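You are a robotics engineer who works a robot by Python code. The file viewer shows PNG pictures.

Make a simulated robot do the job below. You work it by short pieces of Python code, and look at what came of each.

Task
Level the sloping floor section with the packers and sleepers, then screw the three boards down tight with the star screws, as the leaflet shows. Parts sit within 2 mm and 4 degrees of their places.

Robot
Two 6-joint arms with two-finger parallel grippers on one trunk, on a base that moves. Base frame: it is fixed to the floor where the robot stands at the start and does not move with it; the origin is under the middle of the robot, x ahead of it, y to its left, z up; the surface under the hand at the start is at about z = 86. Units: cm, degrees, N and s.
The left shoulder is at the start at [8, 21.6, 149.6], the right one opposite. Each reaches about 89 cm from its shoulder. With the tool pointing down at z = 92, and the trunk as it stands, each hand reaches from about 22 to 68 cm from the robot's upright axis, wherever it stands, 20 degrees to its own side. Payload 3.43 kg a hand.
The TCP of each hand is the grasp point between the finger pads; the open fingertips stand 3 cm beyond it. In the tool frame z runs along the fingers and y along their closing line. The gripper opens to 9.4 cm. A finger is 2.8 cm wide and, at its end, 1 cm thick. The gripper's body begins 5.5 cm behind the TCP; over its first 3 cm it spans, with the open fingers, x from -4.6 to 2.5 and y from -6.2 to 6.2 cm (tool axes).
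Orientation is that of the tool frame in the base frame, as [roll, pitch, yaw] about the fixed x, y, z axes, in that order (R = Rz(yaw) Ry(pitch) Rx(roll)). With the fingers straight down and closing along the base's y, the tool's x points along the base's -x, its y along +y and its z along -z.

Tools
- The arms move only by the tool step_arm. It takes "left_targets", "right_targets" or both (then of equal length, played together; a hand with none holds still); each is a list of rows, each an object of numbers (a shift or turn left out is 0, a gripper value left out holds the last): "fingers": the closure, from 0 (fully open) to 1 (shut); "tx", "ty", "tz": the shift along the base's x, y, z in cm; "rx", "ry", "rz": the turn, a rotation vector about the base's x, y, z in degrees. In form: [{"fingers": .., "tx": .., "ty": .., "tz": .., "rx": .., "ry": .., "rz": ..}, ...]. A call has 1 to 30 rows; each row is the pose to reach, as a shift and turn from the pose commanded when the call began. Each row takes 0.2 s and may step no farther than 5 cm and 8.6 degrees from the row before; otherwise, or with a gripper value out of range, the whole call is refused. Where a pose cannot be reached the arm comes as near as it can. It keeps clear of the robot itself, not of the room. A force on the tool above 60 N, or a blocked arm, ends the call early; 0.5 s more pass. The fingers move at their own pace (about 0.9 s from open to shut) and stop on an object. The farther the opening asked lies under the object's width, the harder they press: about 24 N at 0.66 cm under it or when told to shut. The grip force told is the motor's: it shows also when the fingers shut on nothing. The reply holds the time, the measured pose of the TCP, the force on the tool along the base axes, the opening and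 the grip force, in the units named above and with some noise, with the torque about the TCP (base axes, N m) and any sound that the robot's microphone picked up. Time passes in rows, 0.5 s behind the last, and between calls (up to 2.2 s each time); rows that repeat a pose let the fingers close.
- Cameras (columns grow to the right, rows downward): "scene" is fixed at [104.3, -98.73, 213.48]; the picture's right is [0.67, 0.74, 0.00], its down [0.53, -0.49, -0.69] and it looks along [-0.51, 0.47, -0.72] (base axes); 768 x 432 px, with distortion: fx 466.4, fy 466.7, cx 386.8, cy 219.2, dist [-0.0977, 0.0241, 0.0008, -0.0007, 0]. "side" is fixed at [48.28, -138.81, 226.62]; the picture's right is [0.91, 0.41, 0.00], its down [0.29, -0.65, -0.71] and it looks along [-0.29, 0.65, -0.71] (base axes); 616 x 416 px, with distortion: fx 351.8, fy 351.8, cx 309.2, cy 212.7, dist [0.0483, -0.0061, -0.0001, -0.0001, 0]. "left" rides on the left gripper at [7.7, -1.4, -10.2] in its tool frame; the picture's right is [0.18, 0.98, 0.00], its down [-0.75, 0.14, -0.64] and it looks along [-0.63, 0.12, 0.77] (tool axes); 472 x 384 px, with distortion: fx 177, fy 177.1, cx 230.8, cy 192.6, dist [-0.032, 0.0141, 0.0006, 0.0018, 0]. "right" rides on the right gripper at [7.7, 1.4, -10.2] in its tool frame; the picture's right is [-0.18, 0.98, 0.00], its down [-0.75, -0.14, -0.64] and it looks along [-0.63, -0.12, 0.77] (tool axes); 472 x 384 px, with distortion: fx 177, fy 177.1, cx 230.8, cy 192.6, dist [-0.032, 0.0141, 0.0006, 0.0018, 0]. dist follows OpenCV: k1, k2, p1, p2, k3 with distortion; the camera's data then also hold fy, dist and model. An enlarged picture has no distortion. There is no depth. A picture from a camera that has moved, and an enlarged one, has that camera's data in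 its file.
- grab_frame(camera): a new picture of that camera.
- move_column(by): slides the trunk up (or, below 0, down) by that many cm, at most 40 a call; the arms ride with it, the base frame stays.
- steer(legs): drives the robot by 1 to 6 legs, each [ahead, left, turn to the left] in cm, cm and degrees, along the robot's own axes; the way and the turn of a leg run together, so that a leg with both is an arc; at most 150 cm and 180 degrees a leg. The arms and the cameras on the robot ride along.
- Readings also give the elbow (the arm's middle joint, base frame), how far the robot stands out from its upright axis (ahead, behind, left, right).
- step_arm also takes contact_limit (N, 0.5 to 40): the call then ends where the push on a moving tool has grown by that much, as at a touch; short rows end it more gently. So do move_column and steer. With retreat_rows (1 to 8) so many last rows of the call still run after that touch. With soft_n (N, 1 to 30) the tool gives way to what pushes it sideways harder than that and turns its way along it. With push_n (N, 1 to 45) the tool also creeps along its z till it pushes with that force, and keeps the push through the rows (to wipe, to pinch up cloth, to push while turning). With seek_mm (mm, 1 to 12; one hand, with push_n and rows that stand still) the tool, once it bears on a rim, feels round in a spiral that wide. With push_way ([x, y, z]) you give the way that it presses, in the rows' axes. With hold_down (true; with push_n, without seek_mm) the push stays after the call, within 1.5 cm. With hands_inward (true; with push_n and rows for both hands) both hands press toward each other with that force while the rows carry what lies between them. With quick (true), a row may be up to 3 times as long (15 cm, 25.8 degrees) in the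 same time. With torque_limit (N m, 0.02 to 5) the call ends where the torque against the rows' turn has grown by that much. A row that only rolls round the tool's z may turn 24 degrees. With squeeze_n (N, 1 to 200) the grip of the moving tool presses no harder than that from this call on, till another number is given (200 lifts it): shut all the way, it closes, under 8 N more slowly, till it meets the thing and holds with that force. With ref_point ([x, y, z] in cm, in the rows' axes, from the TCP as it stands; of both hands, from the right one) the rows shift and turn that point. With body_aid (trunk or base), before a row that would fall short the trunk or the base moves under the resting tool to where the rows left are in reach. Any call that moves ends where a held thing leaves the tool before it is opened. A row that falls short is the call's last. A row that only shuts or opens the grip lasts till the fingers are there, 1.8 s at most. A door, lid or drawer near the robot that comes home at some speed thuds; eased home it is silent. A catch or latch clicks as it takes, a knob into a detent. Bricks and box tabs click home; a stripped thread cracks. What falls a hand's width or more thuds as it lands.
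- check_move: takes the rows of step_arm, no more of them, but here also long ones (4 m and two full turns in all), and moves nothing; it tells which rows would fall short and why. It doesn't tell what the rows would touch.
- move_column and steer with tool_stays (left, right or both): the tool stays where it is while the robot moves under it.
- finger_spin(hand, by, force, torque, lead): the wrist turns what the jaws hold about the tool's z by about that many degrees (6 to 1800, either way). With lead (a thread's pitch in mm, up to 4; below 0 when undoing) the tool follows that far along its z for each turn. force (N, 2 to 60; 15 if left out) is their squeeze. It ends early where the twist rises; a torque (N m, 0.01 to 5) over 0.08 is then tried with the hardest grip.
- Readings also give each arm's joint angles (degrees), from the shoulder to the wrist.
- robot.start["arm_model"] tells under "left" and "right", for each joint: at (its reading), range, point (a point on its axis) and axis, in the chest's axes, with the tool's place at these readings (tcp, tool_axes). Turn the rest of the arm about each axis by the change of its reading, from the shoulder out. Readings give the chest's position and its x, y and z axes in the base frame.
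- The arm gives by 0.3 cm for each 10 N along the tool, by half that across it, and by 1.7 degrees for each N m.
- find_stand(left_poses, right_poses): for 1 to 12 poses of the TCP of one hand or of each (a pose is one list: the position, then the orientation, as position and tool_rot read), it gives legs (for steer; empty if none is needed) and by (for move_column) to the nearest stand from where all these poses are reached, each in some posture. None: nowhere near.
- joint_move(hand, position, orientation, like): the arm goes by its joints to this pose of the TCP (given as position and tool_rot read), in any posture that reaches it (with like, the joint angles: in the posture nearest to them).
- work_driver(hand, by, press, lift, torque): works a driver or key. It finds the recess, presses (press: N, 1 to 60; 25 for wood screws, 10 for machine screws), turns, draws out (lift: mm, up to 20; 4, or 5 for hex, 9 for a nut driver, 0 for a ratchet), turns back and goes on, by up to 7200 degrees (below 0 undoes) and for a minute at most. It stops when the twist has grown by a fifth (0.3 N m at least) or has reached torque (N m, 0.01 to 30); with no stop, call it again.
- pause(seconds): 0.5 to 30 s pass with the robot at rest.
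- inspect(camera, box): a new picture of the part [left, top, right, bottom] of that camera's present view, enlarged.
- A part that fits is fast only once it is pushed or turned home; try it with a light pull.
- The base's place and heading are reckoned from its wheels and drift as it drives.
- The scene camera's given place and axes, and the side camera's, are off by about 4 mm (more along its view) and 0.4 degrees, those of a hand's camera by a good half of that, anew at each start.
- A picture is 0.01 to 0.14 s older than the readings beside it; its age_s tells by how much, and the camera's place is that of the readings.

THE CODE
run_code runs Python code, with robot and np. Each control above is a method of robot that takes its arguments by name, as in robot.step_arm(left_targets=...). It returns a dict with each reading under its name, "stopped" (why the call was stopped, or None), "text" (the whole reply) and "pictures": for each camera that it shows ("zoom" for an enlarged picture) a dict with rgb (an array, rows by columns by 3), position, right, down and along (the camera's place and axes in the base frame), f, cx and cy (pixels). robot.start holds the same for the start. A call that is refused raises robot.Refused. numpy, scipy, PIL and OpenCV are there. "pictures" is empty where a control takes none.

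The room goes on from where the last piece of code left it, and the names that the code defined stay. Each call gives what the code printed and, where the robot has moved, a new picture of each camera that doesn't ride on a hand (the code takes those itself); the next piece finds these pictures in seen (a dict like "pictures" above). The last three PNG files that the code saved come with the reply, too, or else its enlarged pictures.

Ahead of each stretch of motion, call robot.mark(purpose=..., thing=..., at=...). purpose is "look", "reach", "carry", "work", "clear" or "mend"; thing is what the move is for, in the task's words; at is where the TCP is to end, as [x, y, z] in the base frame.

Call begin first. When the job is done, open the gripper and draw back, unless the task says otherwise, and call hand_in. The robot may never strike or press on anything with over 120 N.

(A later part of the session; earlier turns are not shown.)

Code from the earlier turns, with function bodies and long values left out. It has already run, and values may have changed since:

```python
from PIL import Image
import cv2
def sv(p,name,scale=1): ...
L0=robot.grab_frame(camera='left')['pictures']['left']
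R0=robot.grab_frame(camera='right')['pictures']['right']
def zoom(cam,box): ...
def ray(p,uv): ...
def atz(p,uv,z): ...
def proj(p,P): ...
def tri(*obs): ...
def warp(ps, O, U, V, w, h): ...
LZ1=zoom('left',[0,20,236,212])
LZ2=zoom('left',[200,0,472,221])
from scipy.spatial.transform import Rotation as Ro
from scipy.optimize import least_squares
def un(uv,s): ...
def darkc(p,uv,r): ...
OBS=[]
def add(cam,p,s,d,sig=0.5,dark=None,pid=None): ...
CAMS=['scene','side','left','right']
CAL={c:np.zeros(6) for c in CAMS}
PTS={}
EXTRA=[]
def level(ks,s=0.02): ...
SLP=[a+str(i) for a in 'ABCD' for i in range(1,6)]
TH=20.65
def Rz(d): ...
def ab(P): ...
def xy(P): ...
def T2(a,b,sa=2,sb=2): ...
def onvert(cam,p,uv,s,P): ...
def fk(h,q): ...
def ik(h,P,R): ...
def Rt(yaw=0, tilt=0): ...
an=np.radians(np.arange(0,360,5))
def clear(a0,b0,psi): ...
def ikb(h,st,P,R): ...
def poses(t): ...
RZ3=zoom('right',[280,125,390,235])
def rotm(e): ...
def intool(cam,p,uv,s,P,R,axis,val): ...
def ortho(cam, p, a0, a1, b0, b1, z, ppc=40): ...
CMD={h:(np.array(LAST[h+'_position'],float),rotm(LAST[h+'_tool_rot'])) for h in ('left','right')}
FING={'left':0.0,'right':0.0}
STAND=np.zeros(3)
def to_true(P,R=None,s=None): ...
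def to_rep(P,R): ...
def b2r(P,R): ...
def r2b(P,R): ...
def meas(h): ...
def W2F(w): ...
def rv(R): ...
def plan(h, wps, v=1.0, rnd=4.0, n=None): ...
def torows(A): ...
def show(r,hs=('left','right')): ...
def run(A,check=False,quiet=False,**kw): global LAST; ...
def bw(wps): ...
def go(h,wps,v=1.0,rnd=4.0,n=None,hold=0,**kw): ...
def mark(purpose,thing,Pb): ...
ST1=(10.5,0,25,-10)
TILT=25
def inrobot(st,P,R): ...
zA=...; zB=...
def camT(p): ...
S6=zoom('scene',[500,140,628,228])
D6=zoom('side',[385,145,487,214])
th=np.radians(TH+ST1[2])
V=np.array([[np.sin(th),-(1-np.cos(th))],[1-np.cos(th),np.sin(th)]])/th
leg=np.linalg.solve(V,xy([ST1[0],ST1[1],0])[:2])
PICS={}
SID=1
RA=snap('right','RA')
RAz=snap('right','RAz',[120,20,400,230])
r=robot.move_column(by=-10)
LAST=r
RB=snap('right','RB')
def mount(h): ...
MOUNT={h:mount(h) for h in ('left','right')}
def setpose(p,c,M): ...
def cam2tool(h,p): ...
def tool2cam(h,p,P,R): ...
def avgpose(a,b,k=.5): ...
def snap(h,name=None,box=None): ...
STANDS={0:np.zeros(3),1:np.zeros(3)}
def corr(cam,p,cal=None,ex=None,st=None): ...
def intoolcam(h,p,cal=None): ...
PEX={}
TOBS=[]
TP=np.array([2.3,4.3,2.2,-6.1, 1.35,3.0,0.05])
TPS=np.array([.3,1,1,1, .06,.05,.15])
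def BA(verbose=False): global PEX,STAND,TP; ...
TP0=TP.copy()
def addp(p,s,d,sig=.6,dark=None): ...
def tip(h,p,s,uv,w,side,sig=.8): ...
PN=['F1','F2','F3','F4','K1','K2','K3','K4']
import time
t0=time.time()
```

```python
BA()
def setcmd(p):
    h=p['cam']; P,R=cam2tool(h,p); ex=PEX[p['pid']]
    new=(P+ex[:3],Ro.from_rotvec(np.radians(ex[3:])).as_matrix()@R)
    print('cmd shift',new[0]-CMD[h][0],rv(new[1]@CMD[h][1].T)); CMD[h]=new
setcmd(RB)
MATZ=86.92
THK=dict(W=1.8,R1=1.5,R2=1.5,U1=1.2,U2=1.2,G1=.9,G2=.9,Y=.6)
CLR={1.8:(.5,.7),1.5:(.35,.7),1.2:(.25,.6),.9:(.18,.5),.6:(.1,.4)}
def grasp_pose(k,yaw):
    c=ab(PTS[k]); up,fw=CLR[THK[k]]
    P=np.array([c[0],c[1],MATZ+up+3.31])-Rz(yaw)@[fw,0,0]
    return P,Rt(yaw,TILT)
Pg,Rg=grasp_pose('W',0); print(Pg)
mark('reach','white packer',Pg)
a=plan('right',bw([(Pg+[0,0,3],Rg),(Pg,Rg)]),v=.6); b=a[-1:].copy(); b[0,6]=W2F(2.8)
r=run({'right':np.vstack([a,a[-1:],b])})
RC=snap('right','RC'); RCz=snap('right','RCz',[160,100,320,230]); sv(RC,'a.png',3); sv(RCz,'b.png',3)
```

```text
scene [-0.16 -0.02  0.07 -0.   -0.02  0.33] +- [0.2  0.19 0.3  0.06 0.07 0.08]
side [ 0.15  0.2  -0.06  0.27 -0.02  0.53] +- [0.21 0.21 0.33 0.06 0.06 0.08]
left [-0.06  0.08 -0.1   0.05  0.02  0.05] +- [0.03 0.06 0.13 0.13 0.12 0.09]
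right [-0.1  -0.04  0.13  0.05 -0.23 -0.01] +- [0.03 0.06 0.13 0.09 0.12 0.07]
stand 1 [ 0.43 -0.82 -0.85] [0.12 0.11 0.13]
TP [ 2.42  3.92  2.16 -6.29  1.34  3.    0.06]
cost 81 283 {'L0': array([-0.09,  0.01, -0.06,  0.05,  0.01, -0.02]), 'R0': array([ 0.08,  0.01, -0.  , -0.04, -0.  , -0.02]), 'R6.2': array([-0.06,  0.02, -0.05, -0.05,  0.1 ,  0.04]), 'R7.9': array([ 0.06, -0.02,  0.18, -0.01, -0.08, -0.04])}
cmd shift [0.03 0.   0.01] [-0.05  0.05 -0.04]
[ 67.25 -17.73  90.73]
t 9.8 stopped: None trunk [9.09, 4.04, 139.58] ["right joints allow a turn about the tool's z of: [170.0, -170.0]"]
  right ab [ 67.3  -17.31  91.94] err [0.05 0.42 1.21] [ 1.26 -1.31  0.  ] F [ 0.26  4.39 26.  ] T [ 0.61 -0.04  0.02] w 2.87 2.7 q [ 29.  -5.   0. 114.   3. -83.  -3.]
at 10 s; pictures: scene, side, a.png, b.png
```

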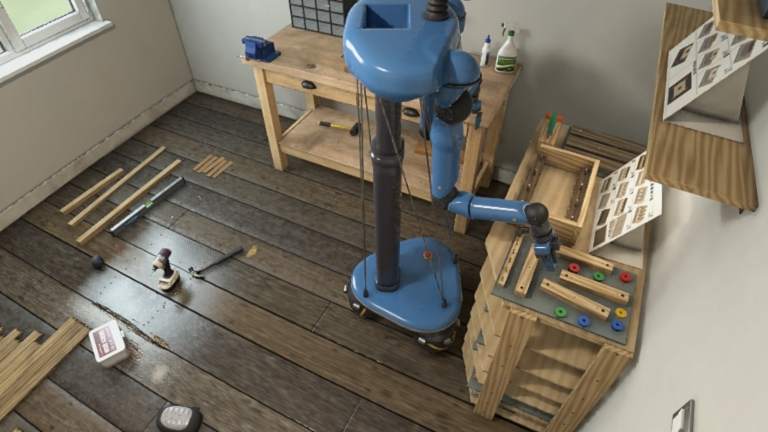

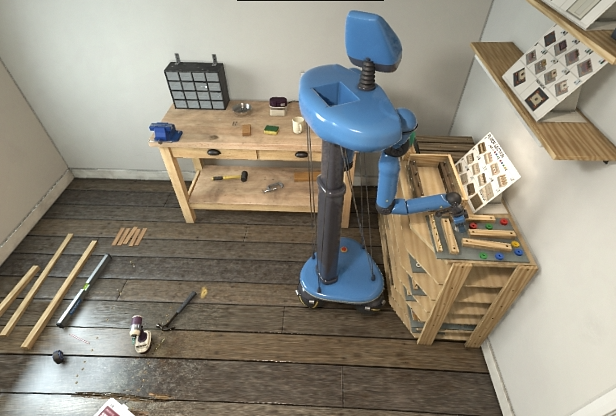

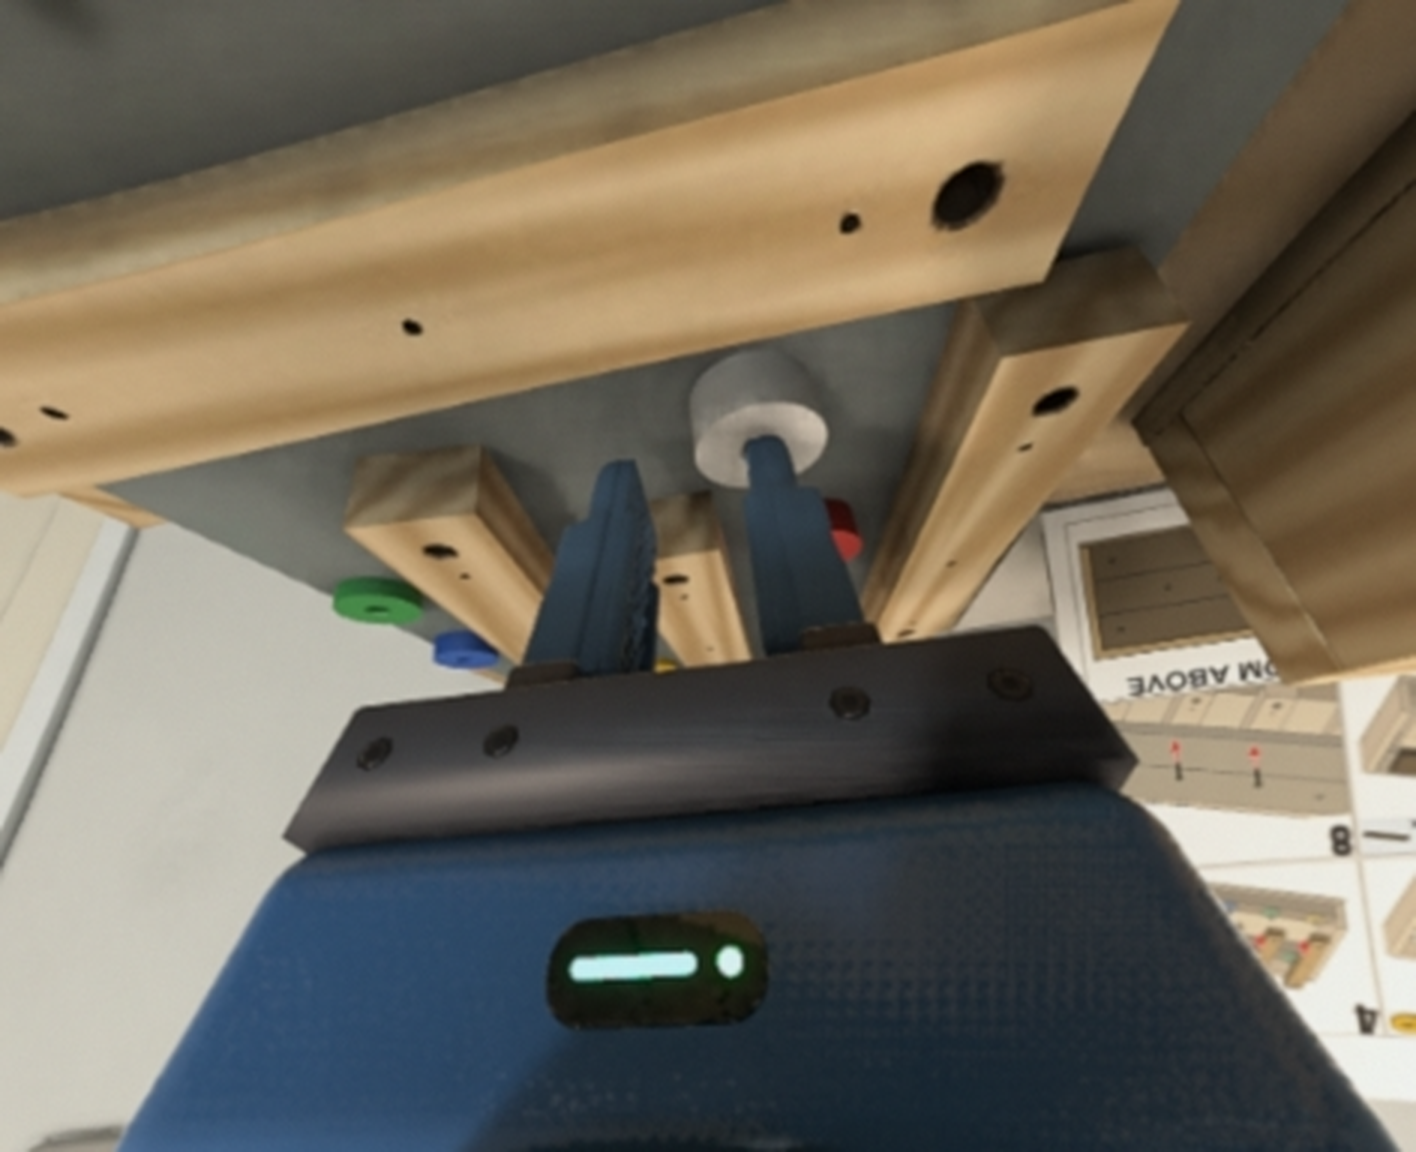

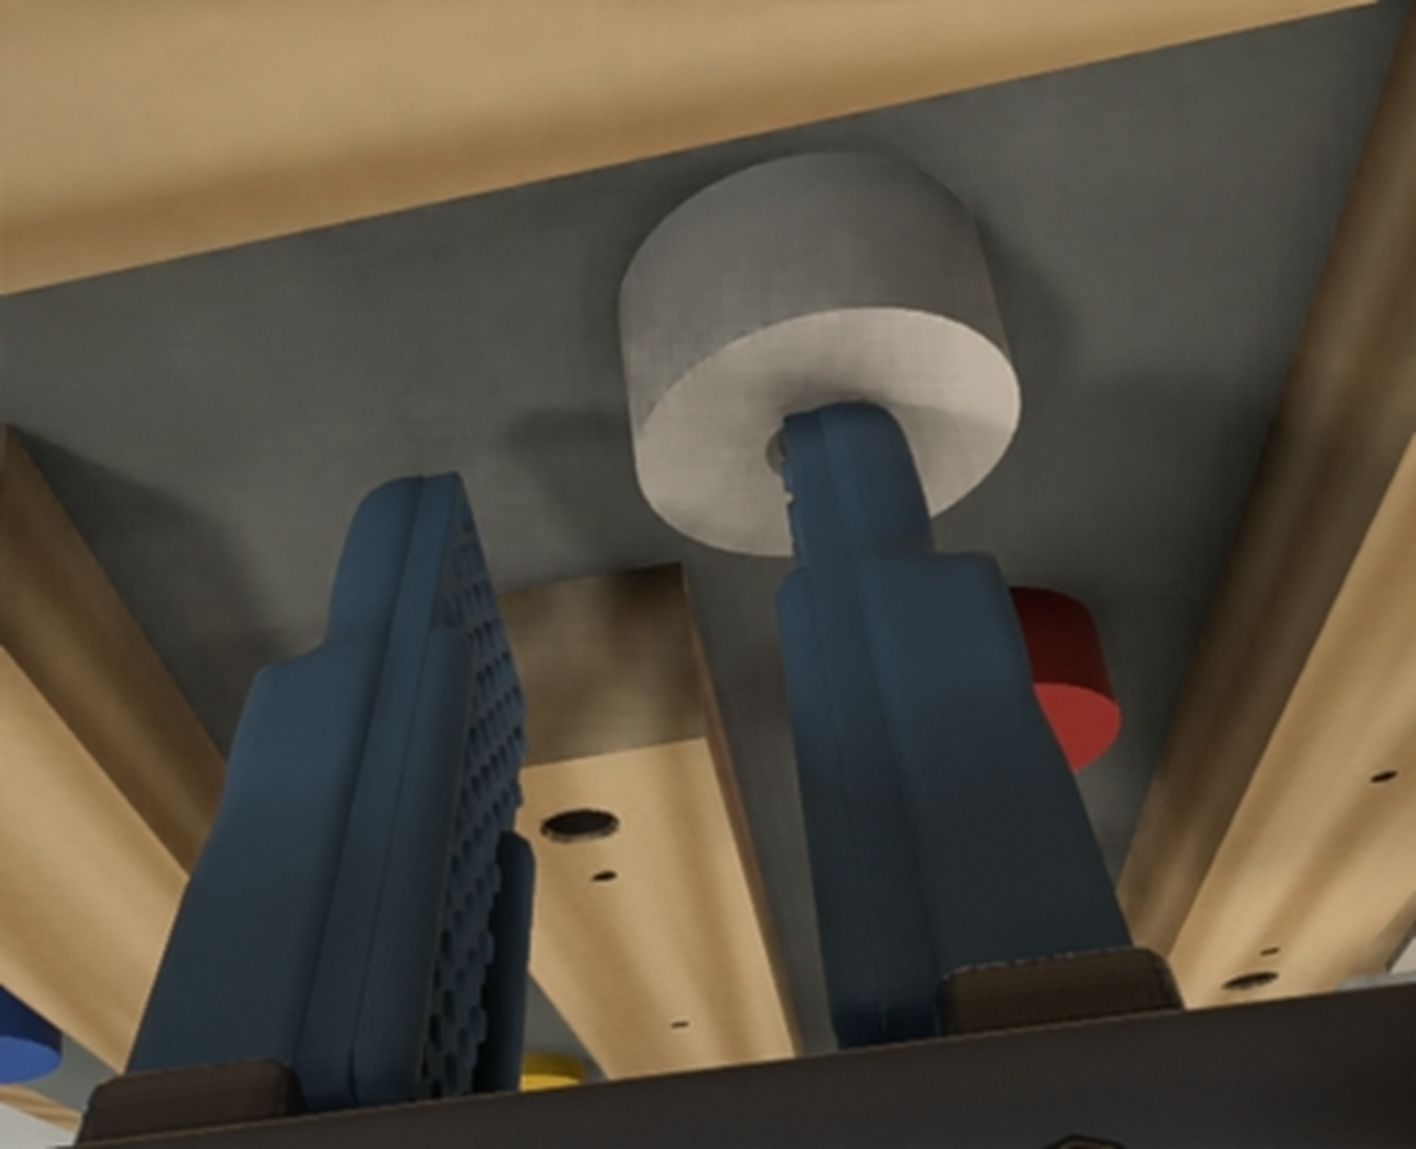

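```python
print(LAST['text'])
def pnp(p,items,prior=.3,setc=False,quiet=False):
    # items: list of (pic,point,uv,sigma); same hand pose for all pics
    h=p['cam']
    def res(ex):
        o=[((proj(corr(h,q,ex=ex),X)[0]-uv)/s) for q,X,uv,s in items]
        return np.concatenate(o+[ex[:3]/prior,ex[3:]/prior])
    s=least_squares(res,np.zeros(6),loss='soft_l1',f_scale=2); PEX[p['pid']]=s.x
    sd=np.sqrt(np.diag(np.linalg.inv(s.jac.T@s.jac)))
    P,R=cam2tool(h,p); P=P+s.x[:3]; R=Ro.from_rotvec(np.radians(s.x[3:])).as_matrix()@R
    Pb,Rb=r2b(P,R)
    if not quiet: print('pnp ex',s.x,'sd',sd,'n',len(items),'maxres',np.abs(s.fun[:-6]).max().round(1),'tool ab',Pb)
    if setc: setcmd(p)
    return Pb,Rb
def it(p,s,d,sig=.4,dark=None): return [(p,PTS[k],darkc(p,un(uv,s),dark) if dark else un(uv,s),sig) for k,uv in d.items()]
Pb,Rb=pnp(RC,it(RC,3,dict(A1=(967,195),A2=(850,223),A3=(412,327),A4=(53,413),B1=(1055,400),B2=(1025,447),D1=(440,551),D2=(465,576),C1=(676,579),G2=(377,608))),prior=2)
print(rv(Rb@Rt(0,TILT).T))
c=corr('right',RCz); print(ab(atz(c,un((800,450),3),88.72)),ab(atz(c,un((1020,405),3),88.72)),ab(atz(c,un((637,460),3),88.72)))
S7=zoom('scene',[520,230,600,285]); sv(S7,'a.png',2)
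```

```text
clock: 9.8
left_position: [-4.98, 49.83, 92.33]
left_tool_rot: [-179.7, 0.1, -81.2]
left_ft_force: [0.5, 0.3, -0.1]
left_mean force: [0.12, 0.24, -0.12]
left_ft_torque: [-0.03, 0.01, -0.01]
left_grip_width: 9.38
left_grip_force: 0.1
left_joint angles: [51.8, -13.2, 0.0, 127.1, 0.1, -113.7, -0.1]
left_elbow: [0.03, 19.54, 103.4]
right_position: [68.9, 8.48, 91.94]
right_tool_rot: [178.6, 26.3, -159.1]
right_ft_force: [-1.3, 4.2, 26.0]
right_mean force: [0.08, 1.86, 25.9]
right_ft_torque: [0.58, 0.18, 0.02]
right_grip_width: 2.87
right_grip_force: 2.7
right_joint angles: [28.8, -4.9, 0.0, 114.1, 2.7, -83.3, -2.6]
right_elbow: [31.2, -5.11, 103.27]
right joints allow a turn about the tool's z of: [170.0, -170.0]
trunk travel left (down, up): [-72.7, 11.3]
robot x, y, heading: [9.45, 3.78, 46.9]
stands out: [47.4, 37.4, 47.6, 44.5]
chest position: [9.09, 4.04, 139.58]
chest axes: [[0.6826, 0.7308, 0.0015], [-0.7308, 0.6826, -0.0035], [-0.0036, 0.0013, 1.0]]
pnp ex [-0.15  0.01  0.07  0.08 -0.09 -0.  ] sd [0.01 0.01 0.02 0.11 0.14 0.08] n 10 maxres 1.0 tool ab [ 67.23 -17.27  92.01]
[ 1.27 -1.36 -0.07]
[ 67.95 -15.57  88.72] [ 67.9  -13.52  88.72] [ 67.63 -17.08  88.72]
at 10 s; pictures: a.png
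```

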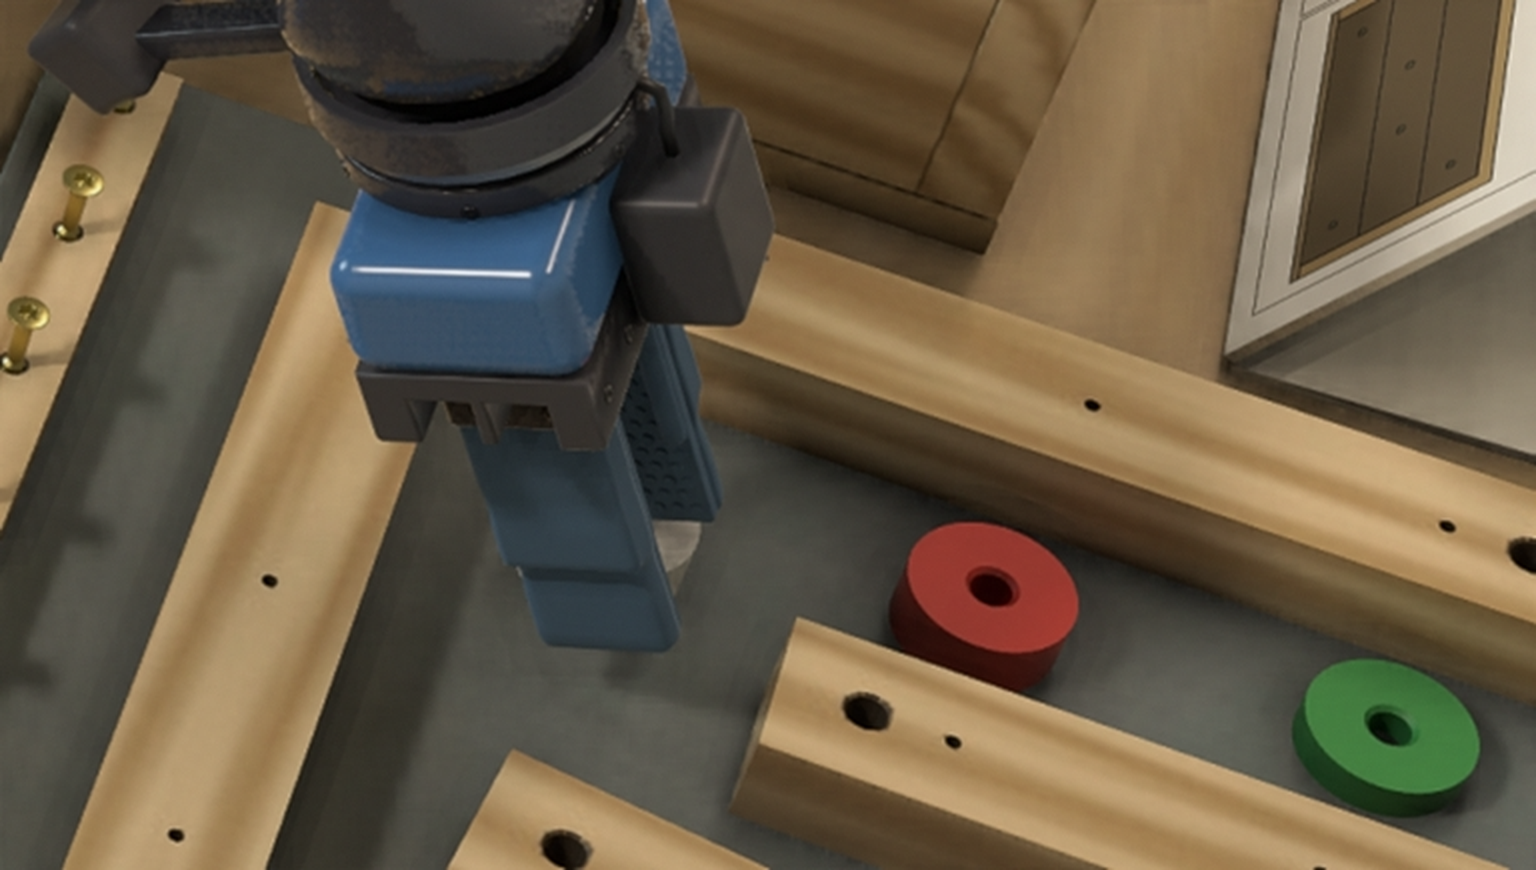

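```python
print(np.vstack([a,b])); print(CMD['right'][0], FING)
print(ab(atz(corr('right',RB),un((658,288),3),88.72)), ab(atz(corr('right',RAz),un((488,175),3),88.72)))
print(r2b(*cam2tool('right',RB))[0])
D7=zoom('side',[440,205,490,245]); sv(D7,'a.png',2)
print(seen['scene'].keys())
```

```text
[[69.12  8.64 97.97 -0.02  0.02 -0.06  0.47]
 [69.07  8.36 95.91 -0.06  0.06 -0.18  0.47]
 [69.02  8.11 93.33 -0.1   0.1  -0.29  0.47]
 [69.01  8.07 91.6  -0.11  0.1  -0.3   0.47]
 [69.01  8.07 90.73 -0.11  0.1  -0.3   0.47]
 [69.01  8.07 90.73 -0.11  0.1  -0.3   0.7 ]]
[69.01  8.07 90.73] {'left': np.float64(0.0), 'right': np.float64(0.7021276595744681)}
[ 67.85 -17.71  88.72] [ 67.92 -17.73  88.72]
[ 67.59 -17.08  98.83]
dict_keys(['position', 'right', 'down', 'along', 'f', 'cx', 'cy', 'fy', 'dist', 'model', 'age_s', 'rgb'])
at 10 s; pictures: a.png
```

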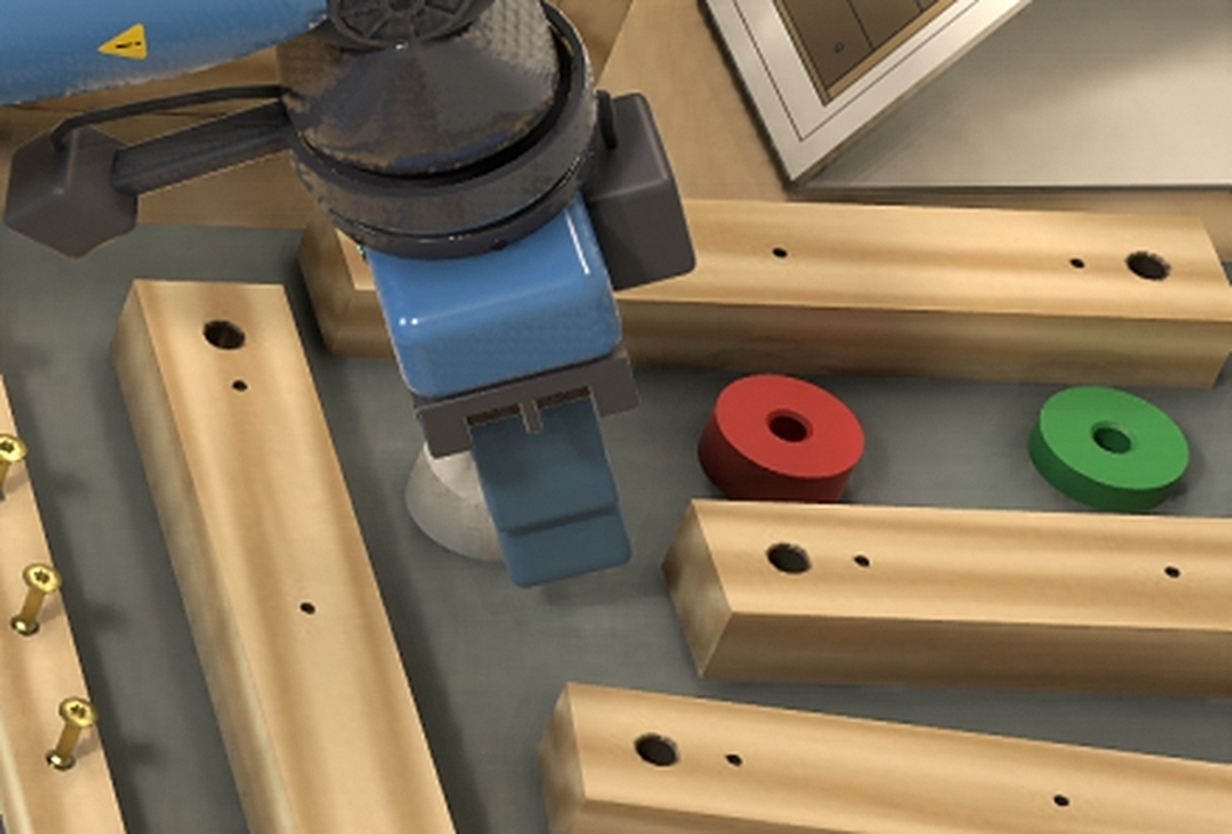

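```python
mark('mend','white packer',[67.2,-15.4,93.5])
r=go('right',[([67.25,-17.73,93.2],Rg,2.8),([67.2,-15.4,93.6],Rg,5.4)],v=.5,rnd=.6)
RD=snap('right','RD'); RDz=snap('right','RDz',[160,80,320,210]); sv(RD,'a.png',3); sv(RDz,'b.png',3)
```

```text
t 11.2 stopped: None trunk [9.51, 3.77, 139.6] ["right joints allow a turn about the tool's z of: [170.0, -170.0]"]
  right ab [ 67.19 -15.42  93.36] err [-0.01 -0.02 -0.24] [ 0.18 -0.1  -0.22] F [-0.49  0.4   0.  ] T [ 0.02 -0.01 -0.01] w 5.38 0.1 q [ 24.  -4.   0. 117.  -0. -88.   1.]
at 11 s; pictures: scene, side, a.png, b.png
```

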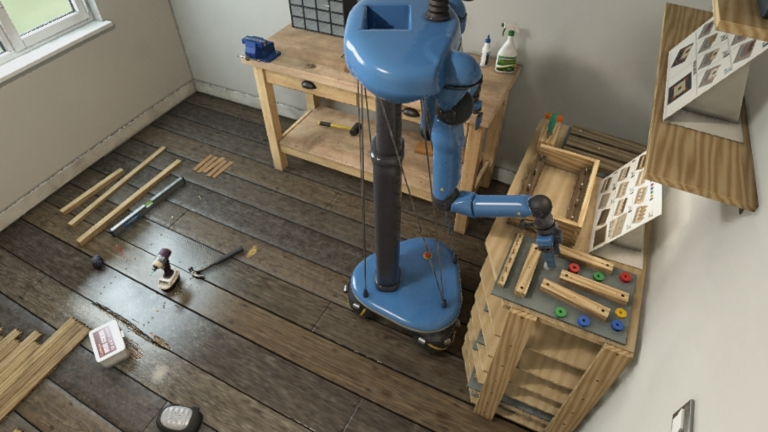

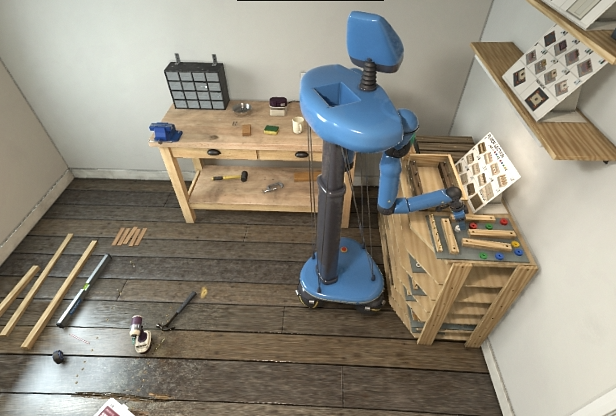

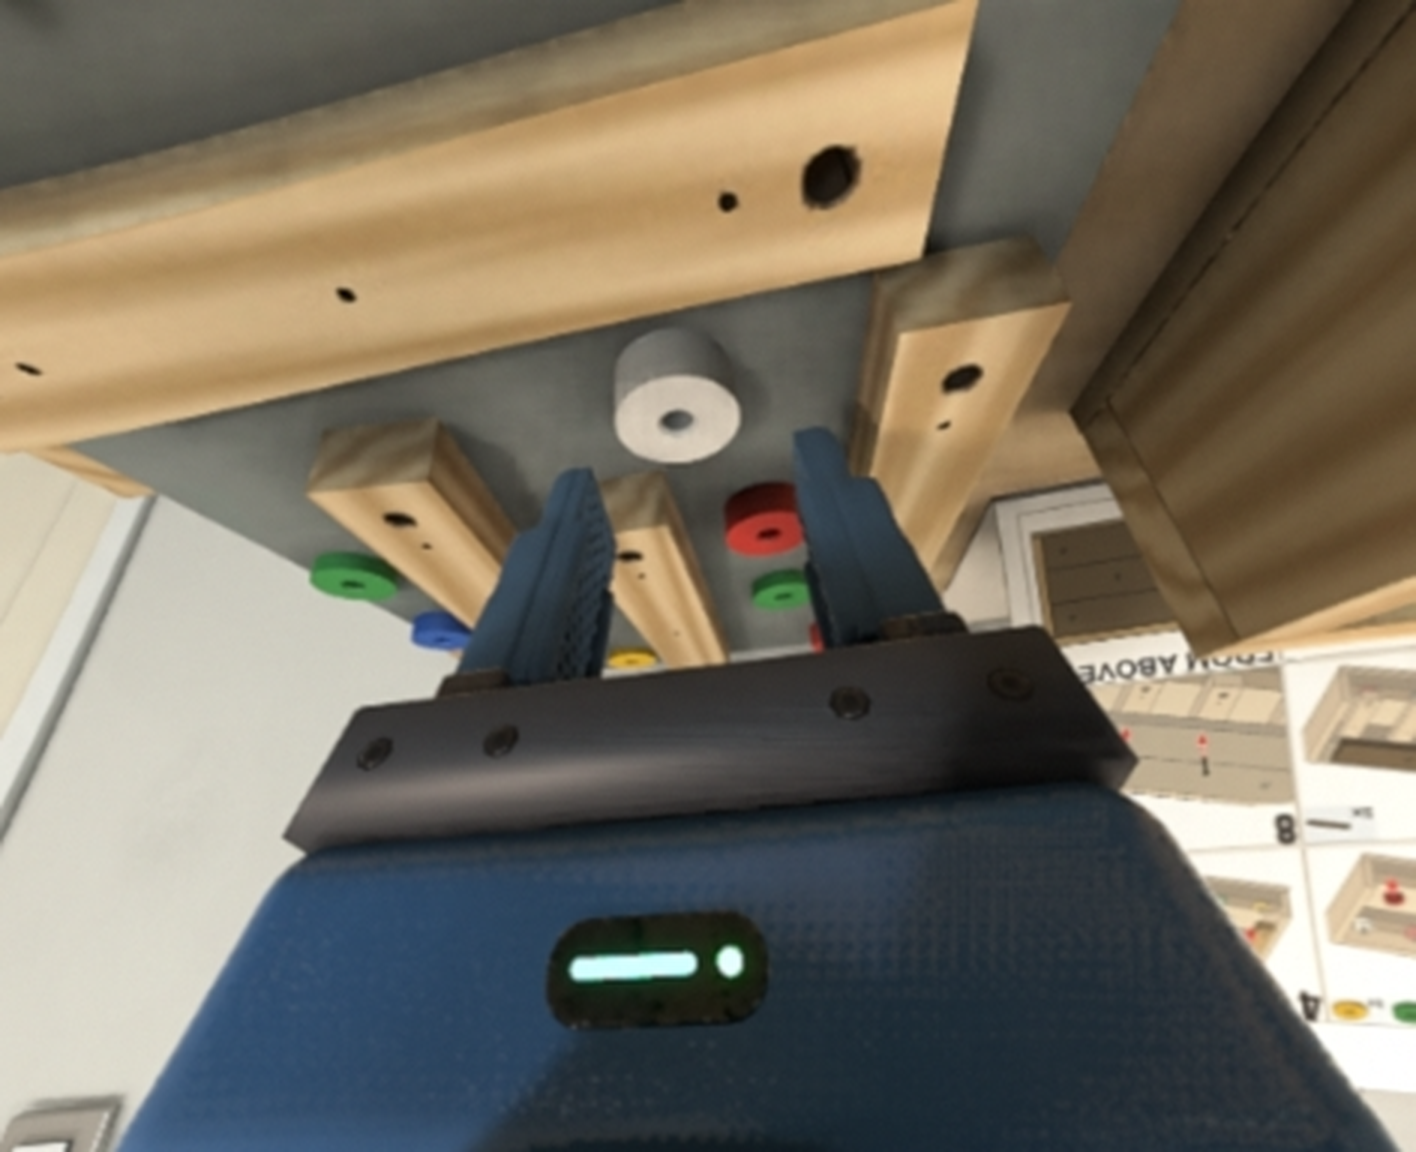

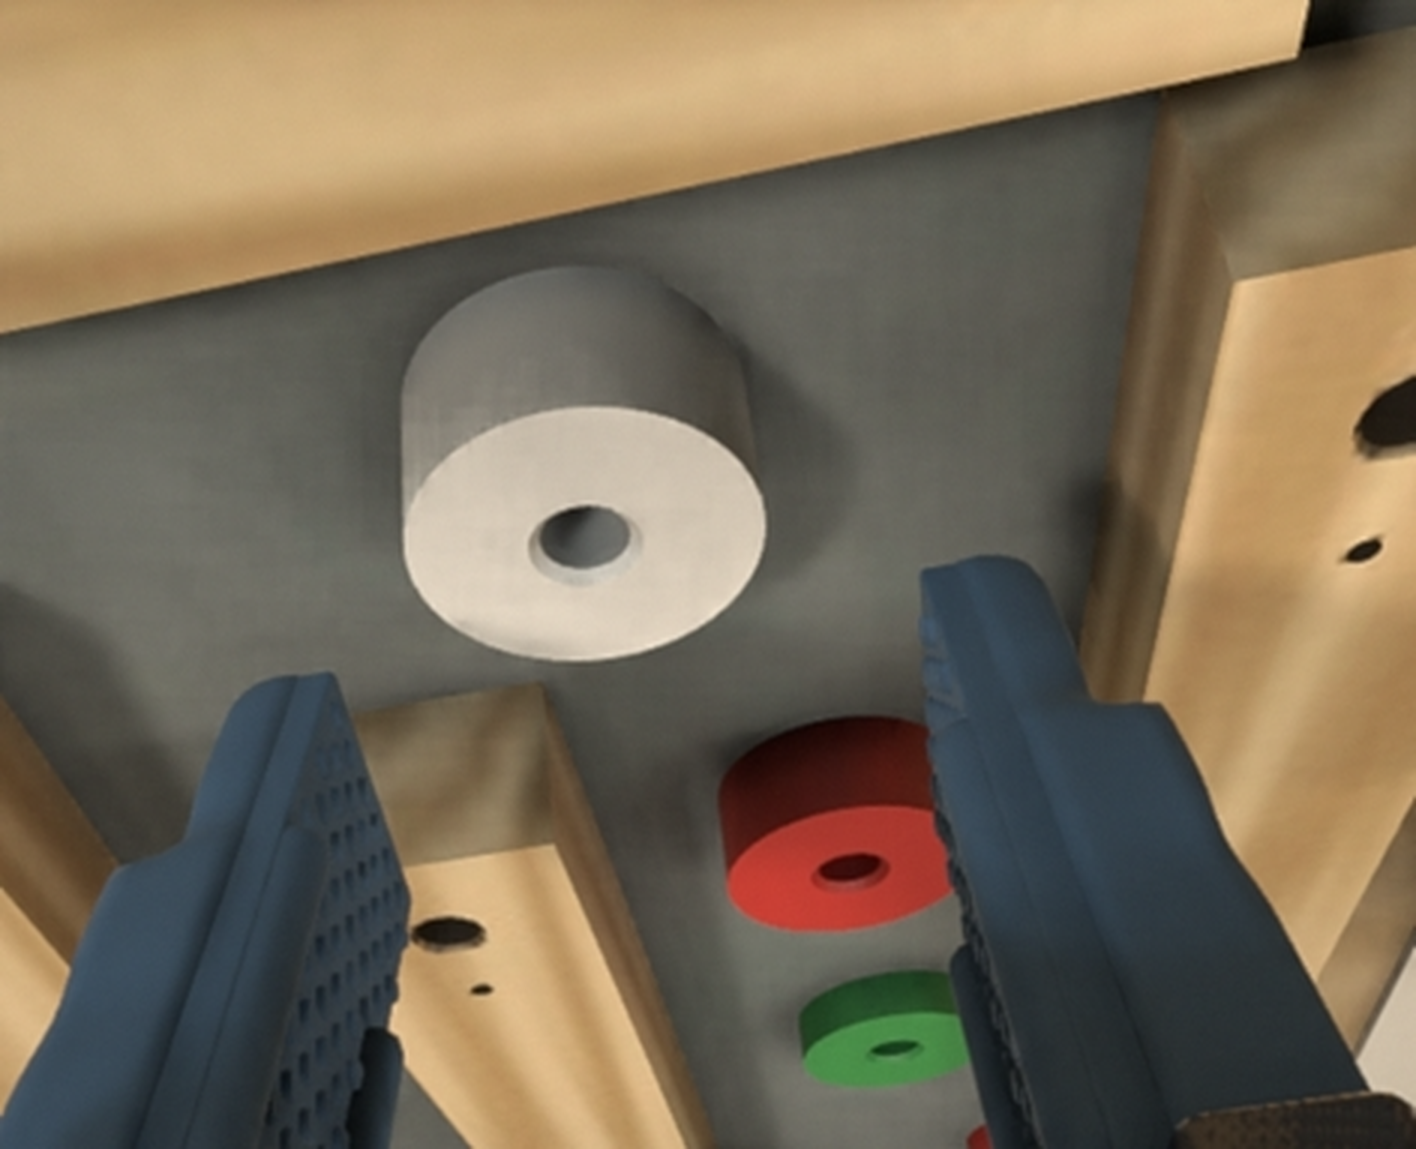

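```python
def auto_holes(p,keys,rad=.16,show=None):
    # dark round holes near their predicted places
    c=corr(p['cam'],p); out=[]; g=p['rgb'].astype(float).sum(2); H,W=g.shape
    for k in keys:
        X=PTS[k]; z=(X-c['position'])@c['along']
        if z<2: continue
        uv=proj(c,X)[0]; rr=(.5 if k[1] in '15' else .16)
        circ=proj(c,X+rr*np.stack([np.cos(an),np.sin(an),0*an],1)); R_=np.linalg.norm(circ-uv,axis=1); rp=R_.max()
        sr=int(max(3,.35*c['f']/z))
        if not(rp+sr+3<uv[0]<W-rp-sr-3 and rp+sr+3<uv[1]<H-rp-sr-3) or R_.min()<.7: continue
        x0,y0=int(uv[0]-rp-sr-2),int(uv[1]-rp-sr-2); n=int(2*(rp+sr+2))+2
        sub=g[y0:y0+n,x0:x0+n]; rgb=p['rgb'][y0:y0+n,x0:x0+n].reshape(-1,3).astype(float); med=np.median(rgb,0)
        if not(med[0]>med[2]*1.25 and med[0]>95): continue
        bg=np.median(sub); lo=sub.min()
        if lo>.62*bg: continue
        m=(sub<(bg+lo)/2).astype(np.uint8); nl,lab,st,ce=cv2.connectedComponentsWithStats(m)
        ar=cv2.contourArea(circ.astype(np.float32)); best=None
        for j in range(1,nl):
            d=np.linalg.norm(ce[j]+[x0,y0]-uv)
            if d<sr and .4*ar<st[j,4]<2.2*ar+4 and st[j,0]>0 and st[j,1]>0 and st[j,0]+st[j,2]<sub.shape[1] and st[j,1]+st[j,3]<sub.shape[0] and (best is None or d<best[0]): best=(d,j)
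        if best is None: continue
        mm=cv2.dilate((lab==best[1]).astype(np.uint8),np.ones((3,3)))>0
        w=np.clip((bg*.85-sub)/((bg*.85-lo)*.7),0,1)*mm; yy,xx=np.mgrid[0:sub.shape[0],0:sub.shape[1]]
        q=np.array([(w*xx).sum(),(w*yy).sum()])/w.sum()+[x0,y0]
        q-=circ.mean(0)-uv
        out.append((p,X,q,.25 if rr<.3 else .5,k))
    return out
def locate(p,keys,extra=[],setc=True,keep=True,more=[]):
    its=[]
    for q in [p]+more: its+=auto_holes(q,keys)
    print('found',[i[4] for i in its])
    if keep:
        for i in its: OBS.append((p['cam'],i[0],i[4],i[2],i[3],p['pid']))
    return pnp(p,[i[:4] for i in its]+extra,prior=.15,setc=setc)
def circle3(X,r,n=72,R=np.eye(3)):
    t=np.linspace(0,2*np.pi,n,endpoint=False); return X+r*np.stack([np.cos(t),np.sin(t),0*t],1)@R.T
def fit_circle(c,X,r,R=np.eye(3),search=.25,fitz=False,arc=None,quiet=False):
    # fit the centre of a circle of radius r to the strongest colour edge
    im=cv2.GaussianBlur(c['rgb'].astype(np.float32),(0,0),.8); X=np.array(X,float)
    for itn,sr in enumerate((search,search/2,search/3)):
        t=np.linspace(0,2*np.pi,90,endpoint=False)
        if arc is not None: t=t[arc(t)]
        U=np.stack([np.cos(t),np.sin(t),0*t],1)@R.T; ds=np.linspace(-sr,sr,41)
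        Q=proj(c,(X+U[:,None,:]*(r+ds)[None,:,None]).reshape(-1,3)).astype(np.float32).reshape(len(t),41,2)
        S=cv2.remap(im,Q[...,0],Q[...,1],cv2.INTER_CUBIC); G=np.linalg.norm(np.gradient(S,axis=1),axis=2)
        j=G[:,2:-2].argmax(1)+2; ok=(j>2)&(j<38); E=Q[np.arange(len(t)),j][ok]
        rays=np.array([ray(c,e)[1] for e in E]); o=c['position']
        def res(x):
            Xc=X+R@[x[0],x[1],x[2] if fitz else 0]; n=R[:,2]; Pp=o+rays*(((Xc-o)@n)/(rays@n))[:,None]
            return np.r_[(np.linalg.norm(Pp-Xc,axis=1)-r)/.02,x[2]/(.3)]
        s=least_squares(res,np.zeros(3),loss='cauchy'); X=X+R@[s.x[0],s.x[1],s.x[2] if fitz else 0]
    if not quiet: print('circle inliers',(np.abs(s.fun[:-1])<2).sum(),'of',len(t))
    return X
def draw(c,curves,name,s=3,pts=[]):
    im=cv2.resize(c['rgb'],None,fx=s,fy=s,interpolation=cv2.INTER_CUBIC)
    for C,col in curves:
        q=(proj(c,C)+.5)*s-.5; cv2.polylines(im,[np.round(q*16).astype(np.int32)],True,col,1,cv2.LINE_AA,4)
    for X,col in pts:
        q=(proj(c,X)[0]+.5)*s-.5; cv2.drawMarker(im,tuple(int(round(v)) for v in q),col,cv2.MARKER_CROSS,14,1)
    Image.fromarray(im).save(name)
print(CMD['right'][0])
locate(RD,SLP,more=[RDz])
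c=corr('right',RDz); X=fit_circle(c,atz(c,un((586,546),3),88.72),1.8); print(ab(X), ab(fit_circle(c,X,1.8,fitz=True)))
OBS[:]=[o for o in OBS if o[2]!='W']; PTS['W']=X
Pg,Rg=grasp_pose('W',0); print(Pg)
mark('mend','white packer',Pg)
r=go('right',[(Pg,Rg)],v=.3,contact_limit=4)
RE=snap('right','RE'); REz=snap('right','REz',[160,80,320,210]); sv(REz,'b.png',3)
```

```text
[68.11 10.22 93.6 ]
found ['A1', 'A2', 'A3', 'B1', 'B2', 'D1', 'C1', 'C2']
pnp ex [-0.01 -0.04  0.06 -0.05  0.1  -0.1 ] sd [0.01 0.01 0.02 0.1  0.08 0.05] n 8 maxres 0.9 tool ab [ 67.17 -15.42  93.45]
cmd shift [-0.02 -0.03 -0.15] [ 0.19  0.12 -0.32]
circle inliers 89 of 90
circle inliers 88 of 90
[ 67.74 -15.75  88.72] [ 67.78 -15.76  88.68]
[ 67.04 -15.75  90.73]
t 12.8 stopped: None trunk [9.48, 3.78, 139.6] ["right joints allow a turn about the tool's z of: [170.0, -170.0]"]
  right ab [ 67.12 -15.61  90.54] err [ 0.08  0.15 -0.19] [ 0.09 -0.1   0.24] F [0.18 0.47 0.9 ] T [ 0.    0.03 -0.02] w 5.38 0.2 q [ 25.  -6.   0. 113.   0. -82.   0.]
at 13 s; pictures: scene, side, b.png
```

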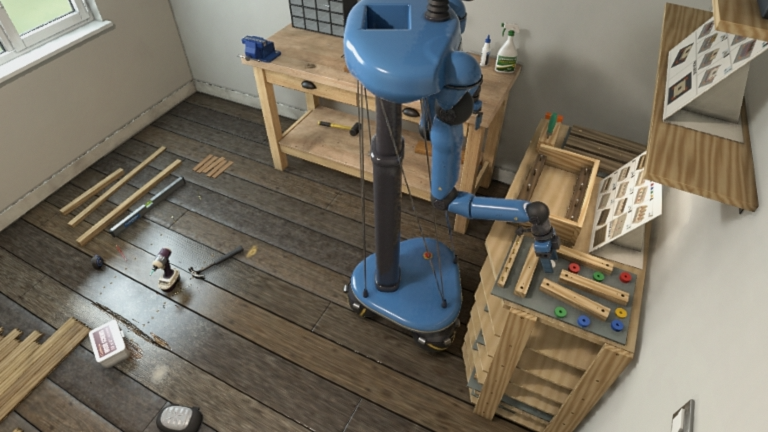

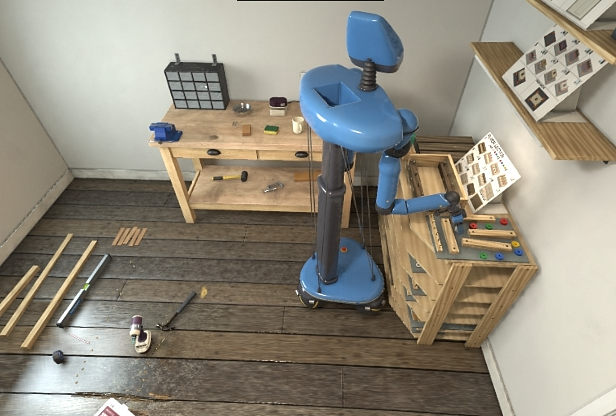

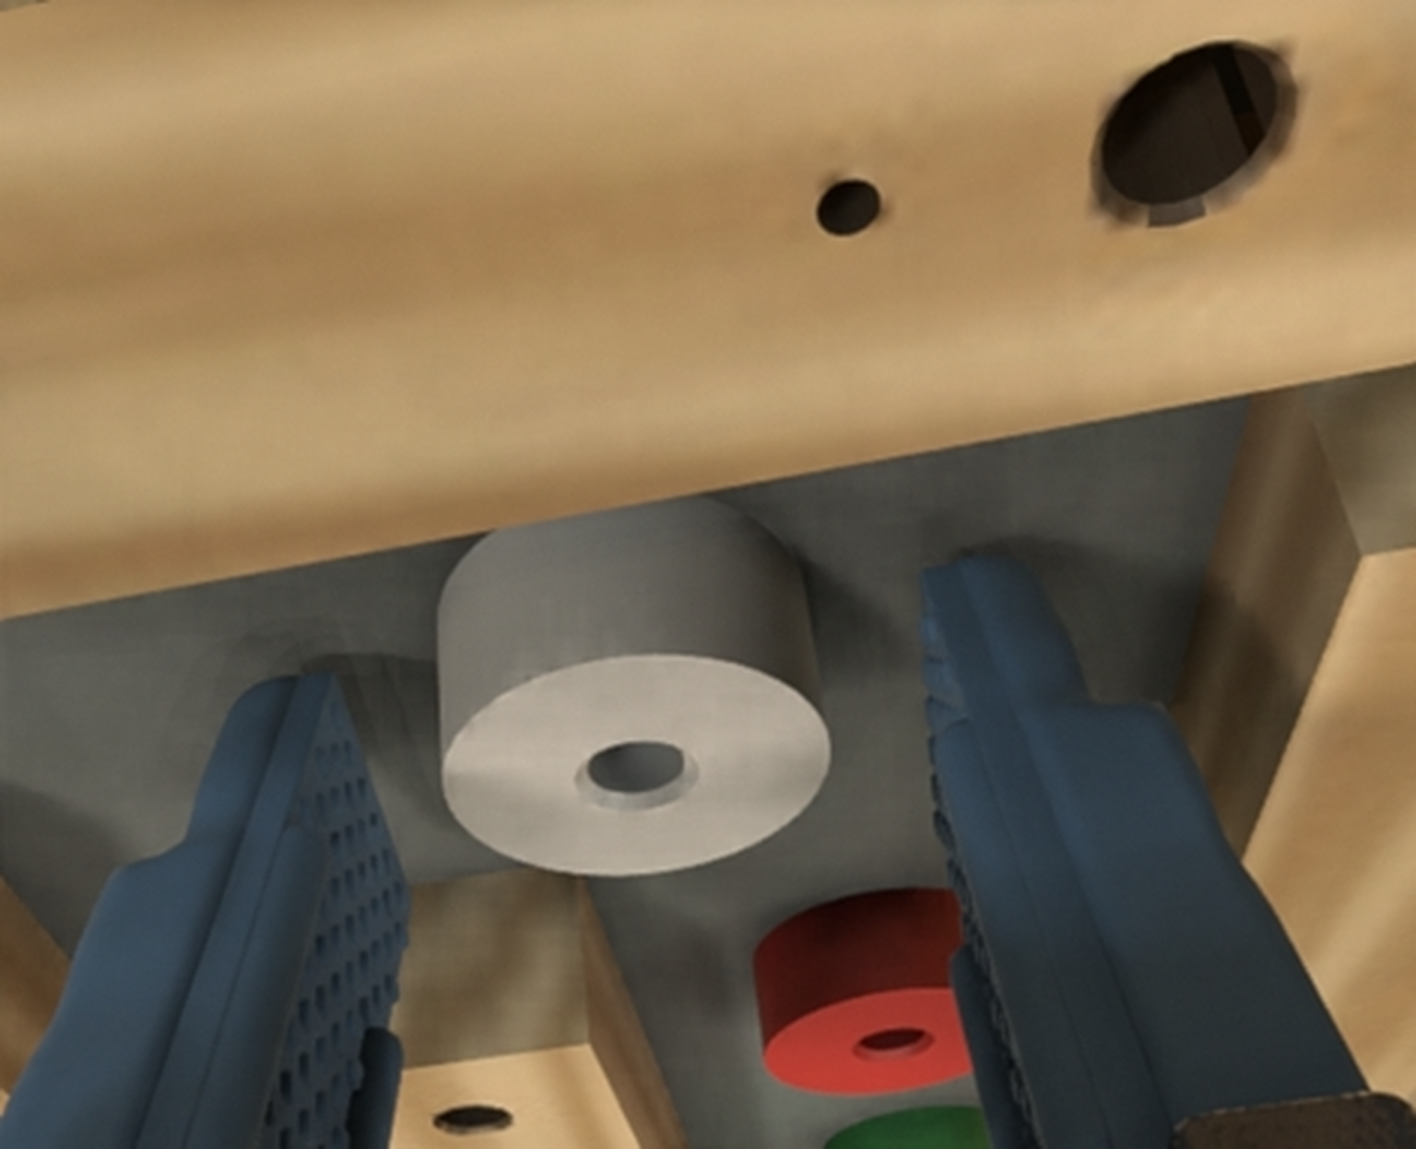

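```python
def grip(h,w,n=1,**kw):
    P=CMD[h][0]; return run({h:np.array([np.r_[P,0,0,0,W2F(w)]]*n)},**kw)
mark('reach','white packer',Pg)
r=grip('right',2.8)
RF=snap('right','RF'); RFz=snap('right','RFz',[160,80,320,210]); sv(RFz,'b.png',3)
locate(RF,SLP,more=[RFz],setc=False)
c=corr('right',RFz); X=fit_circle(c,PTS['W'],1.8,arc=lambda t:np.abs(np.sin(t-np.radians(TH)))<.8); print(ab(X))
```

```text
t 14.1 stopped: None trunk [9.48, 3.78, 139.6] ["right joints allow a turn about the tool's z of: [170.0, -170.0]"]
  right ab [ 67.22 -15.59  90.76] err [0.18 0.16 0.03] [-0.36 -0.4   0.33] F [-0.35 -0.08  1.6 ] T [-0.01 -0.02  0.01] w 3.49 23.5 q [ 25.  -6.   0. 113.  -1. -82.   0.]
found ['A1', 'A2', 'A3', 'B1', 'B2', 'D1', 'A2', 'B3']
pnp ex [-0.11 -0.13  0.06 -0.09  0.05 -0.03] sd [0.01 0.01 0.01 0.07 0.09 0.03] n 8 maxres 1.9 tool ab [ 67.02 -15.67  90.75]
circle inliers 54 of 54
[ 67.71 -15.69  88.72]
at 14 s; pictures: scene, side, b.png
```

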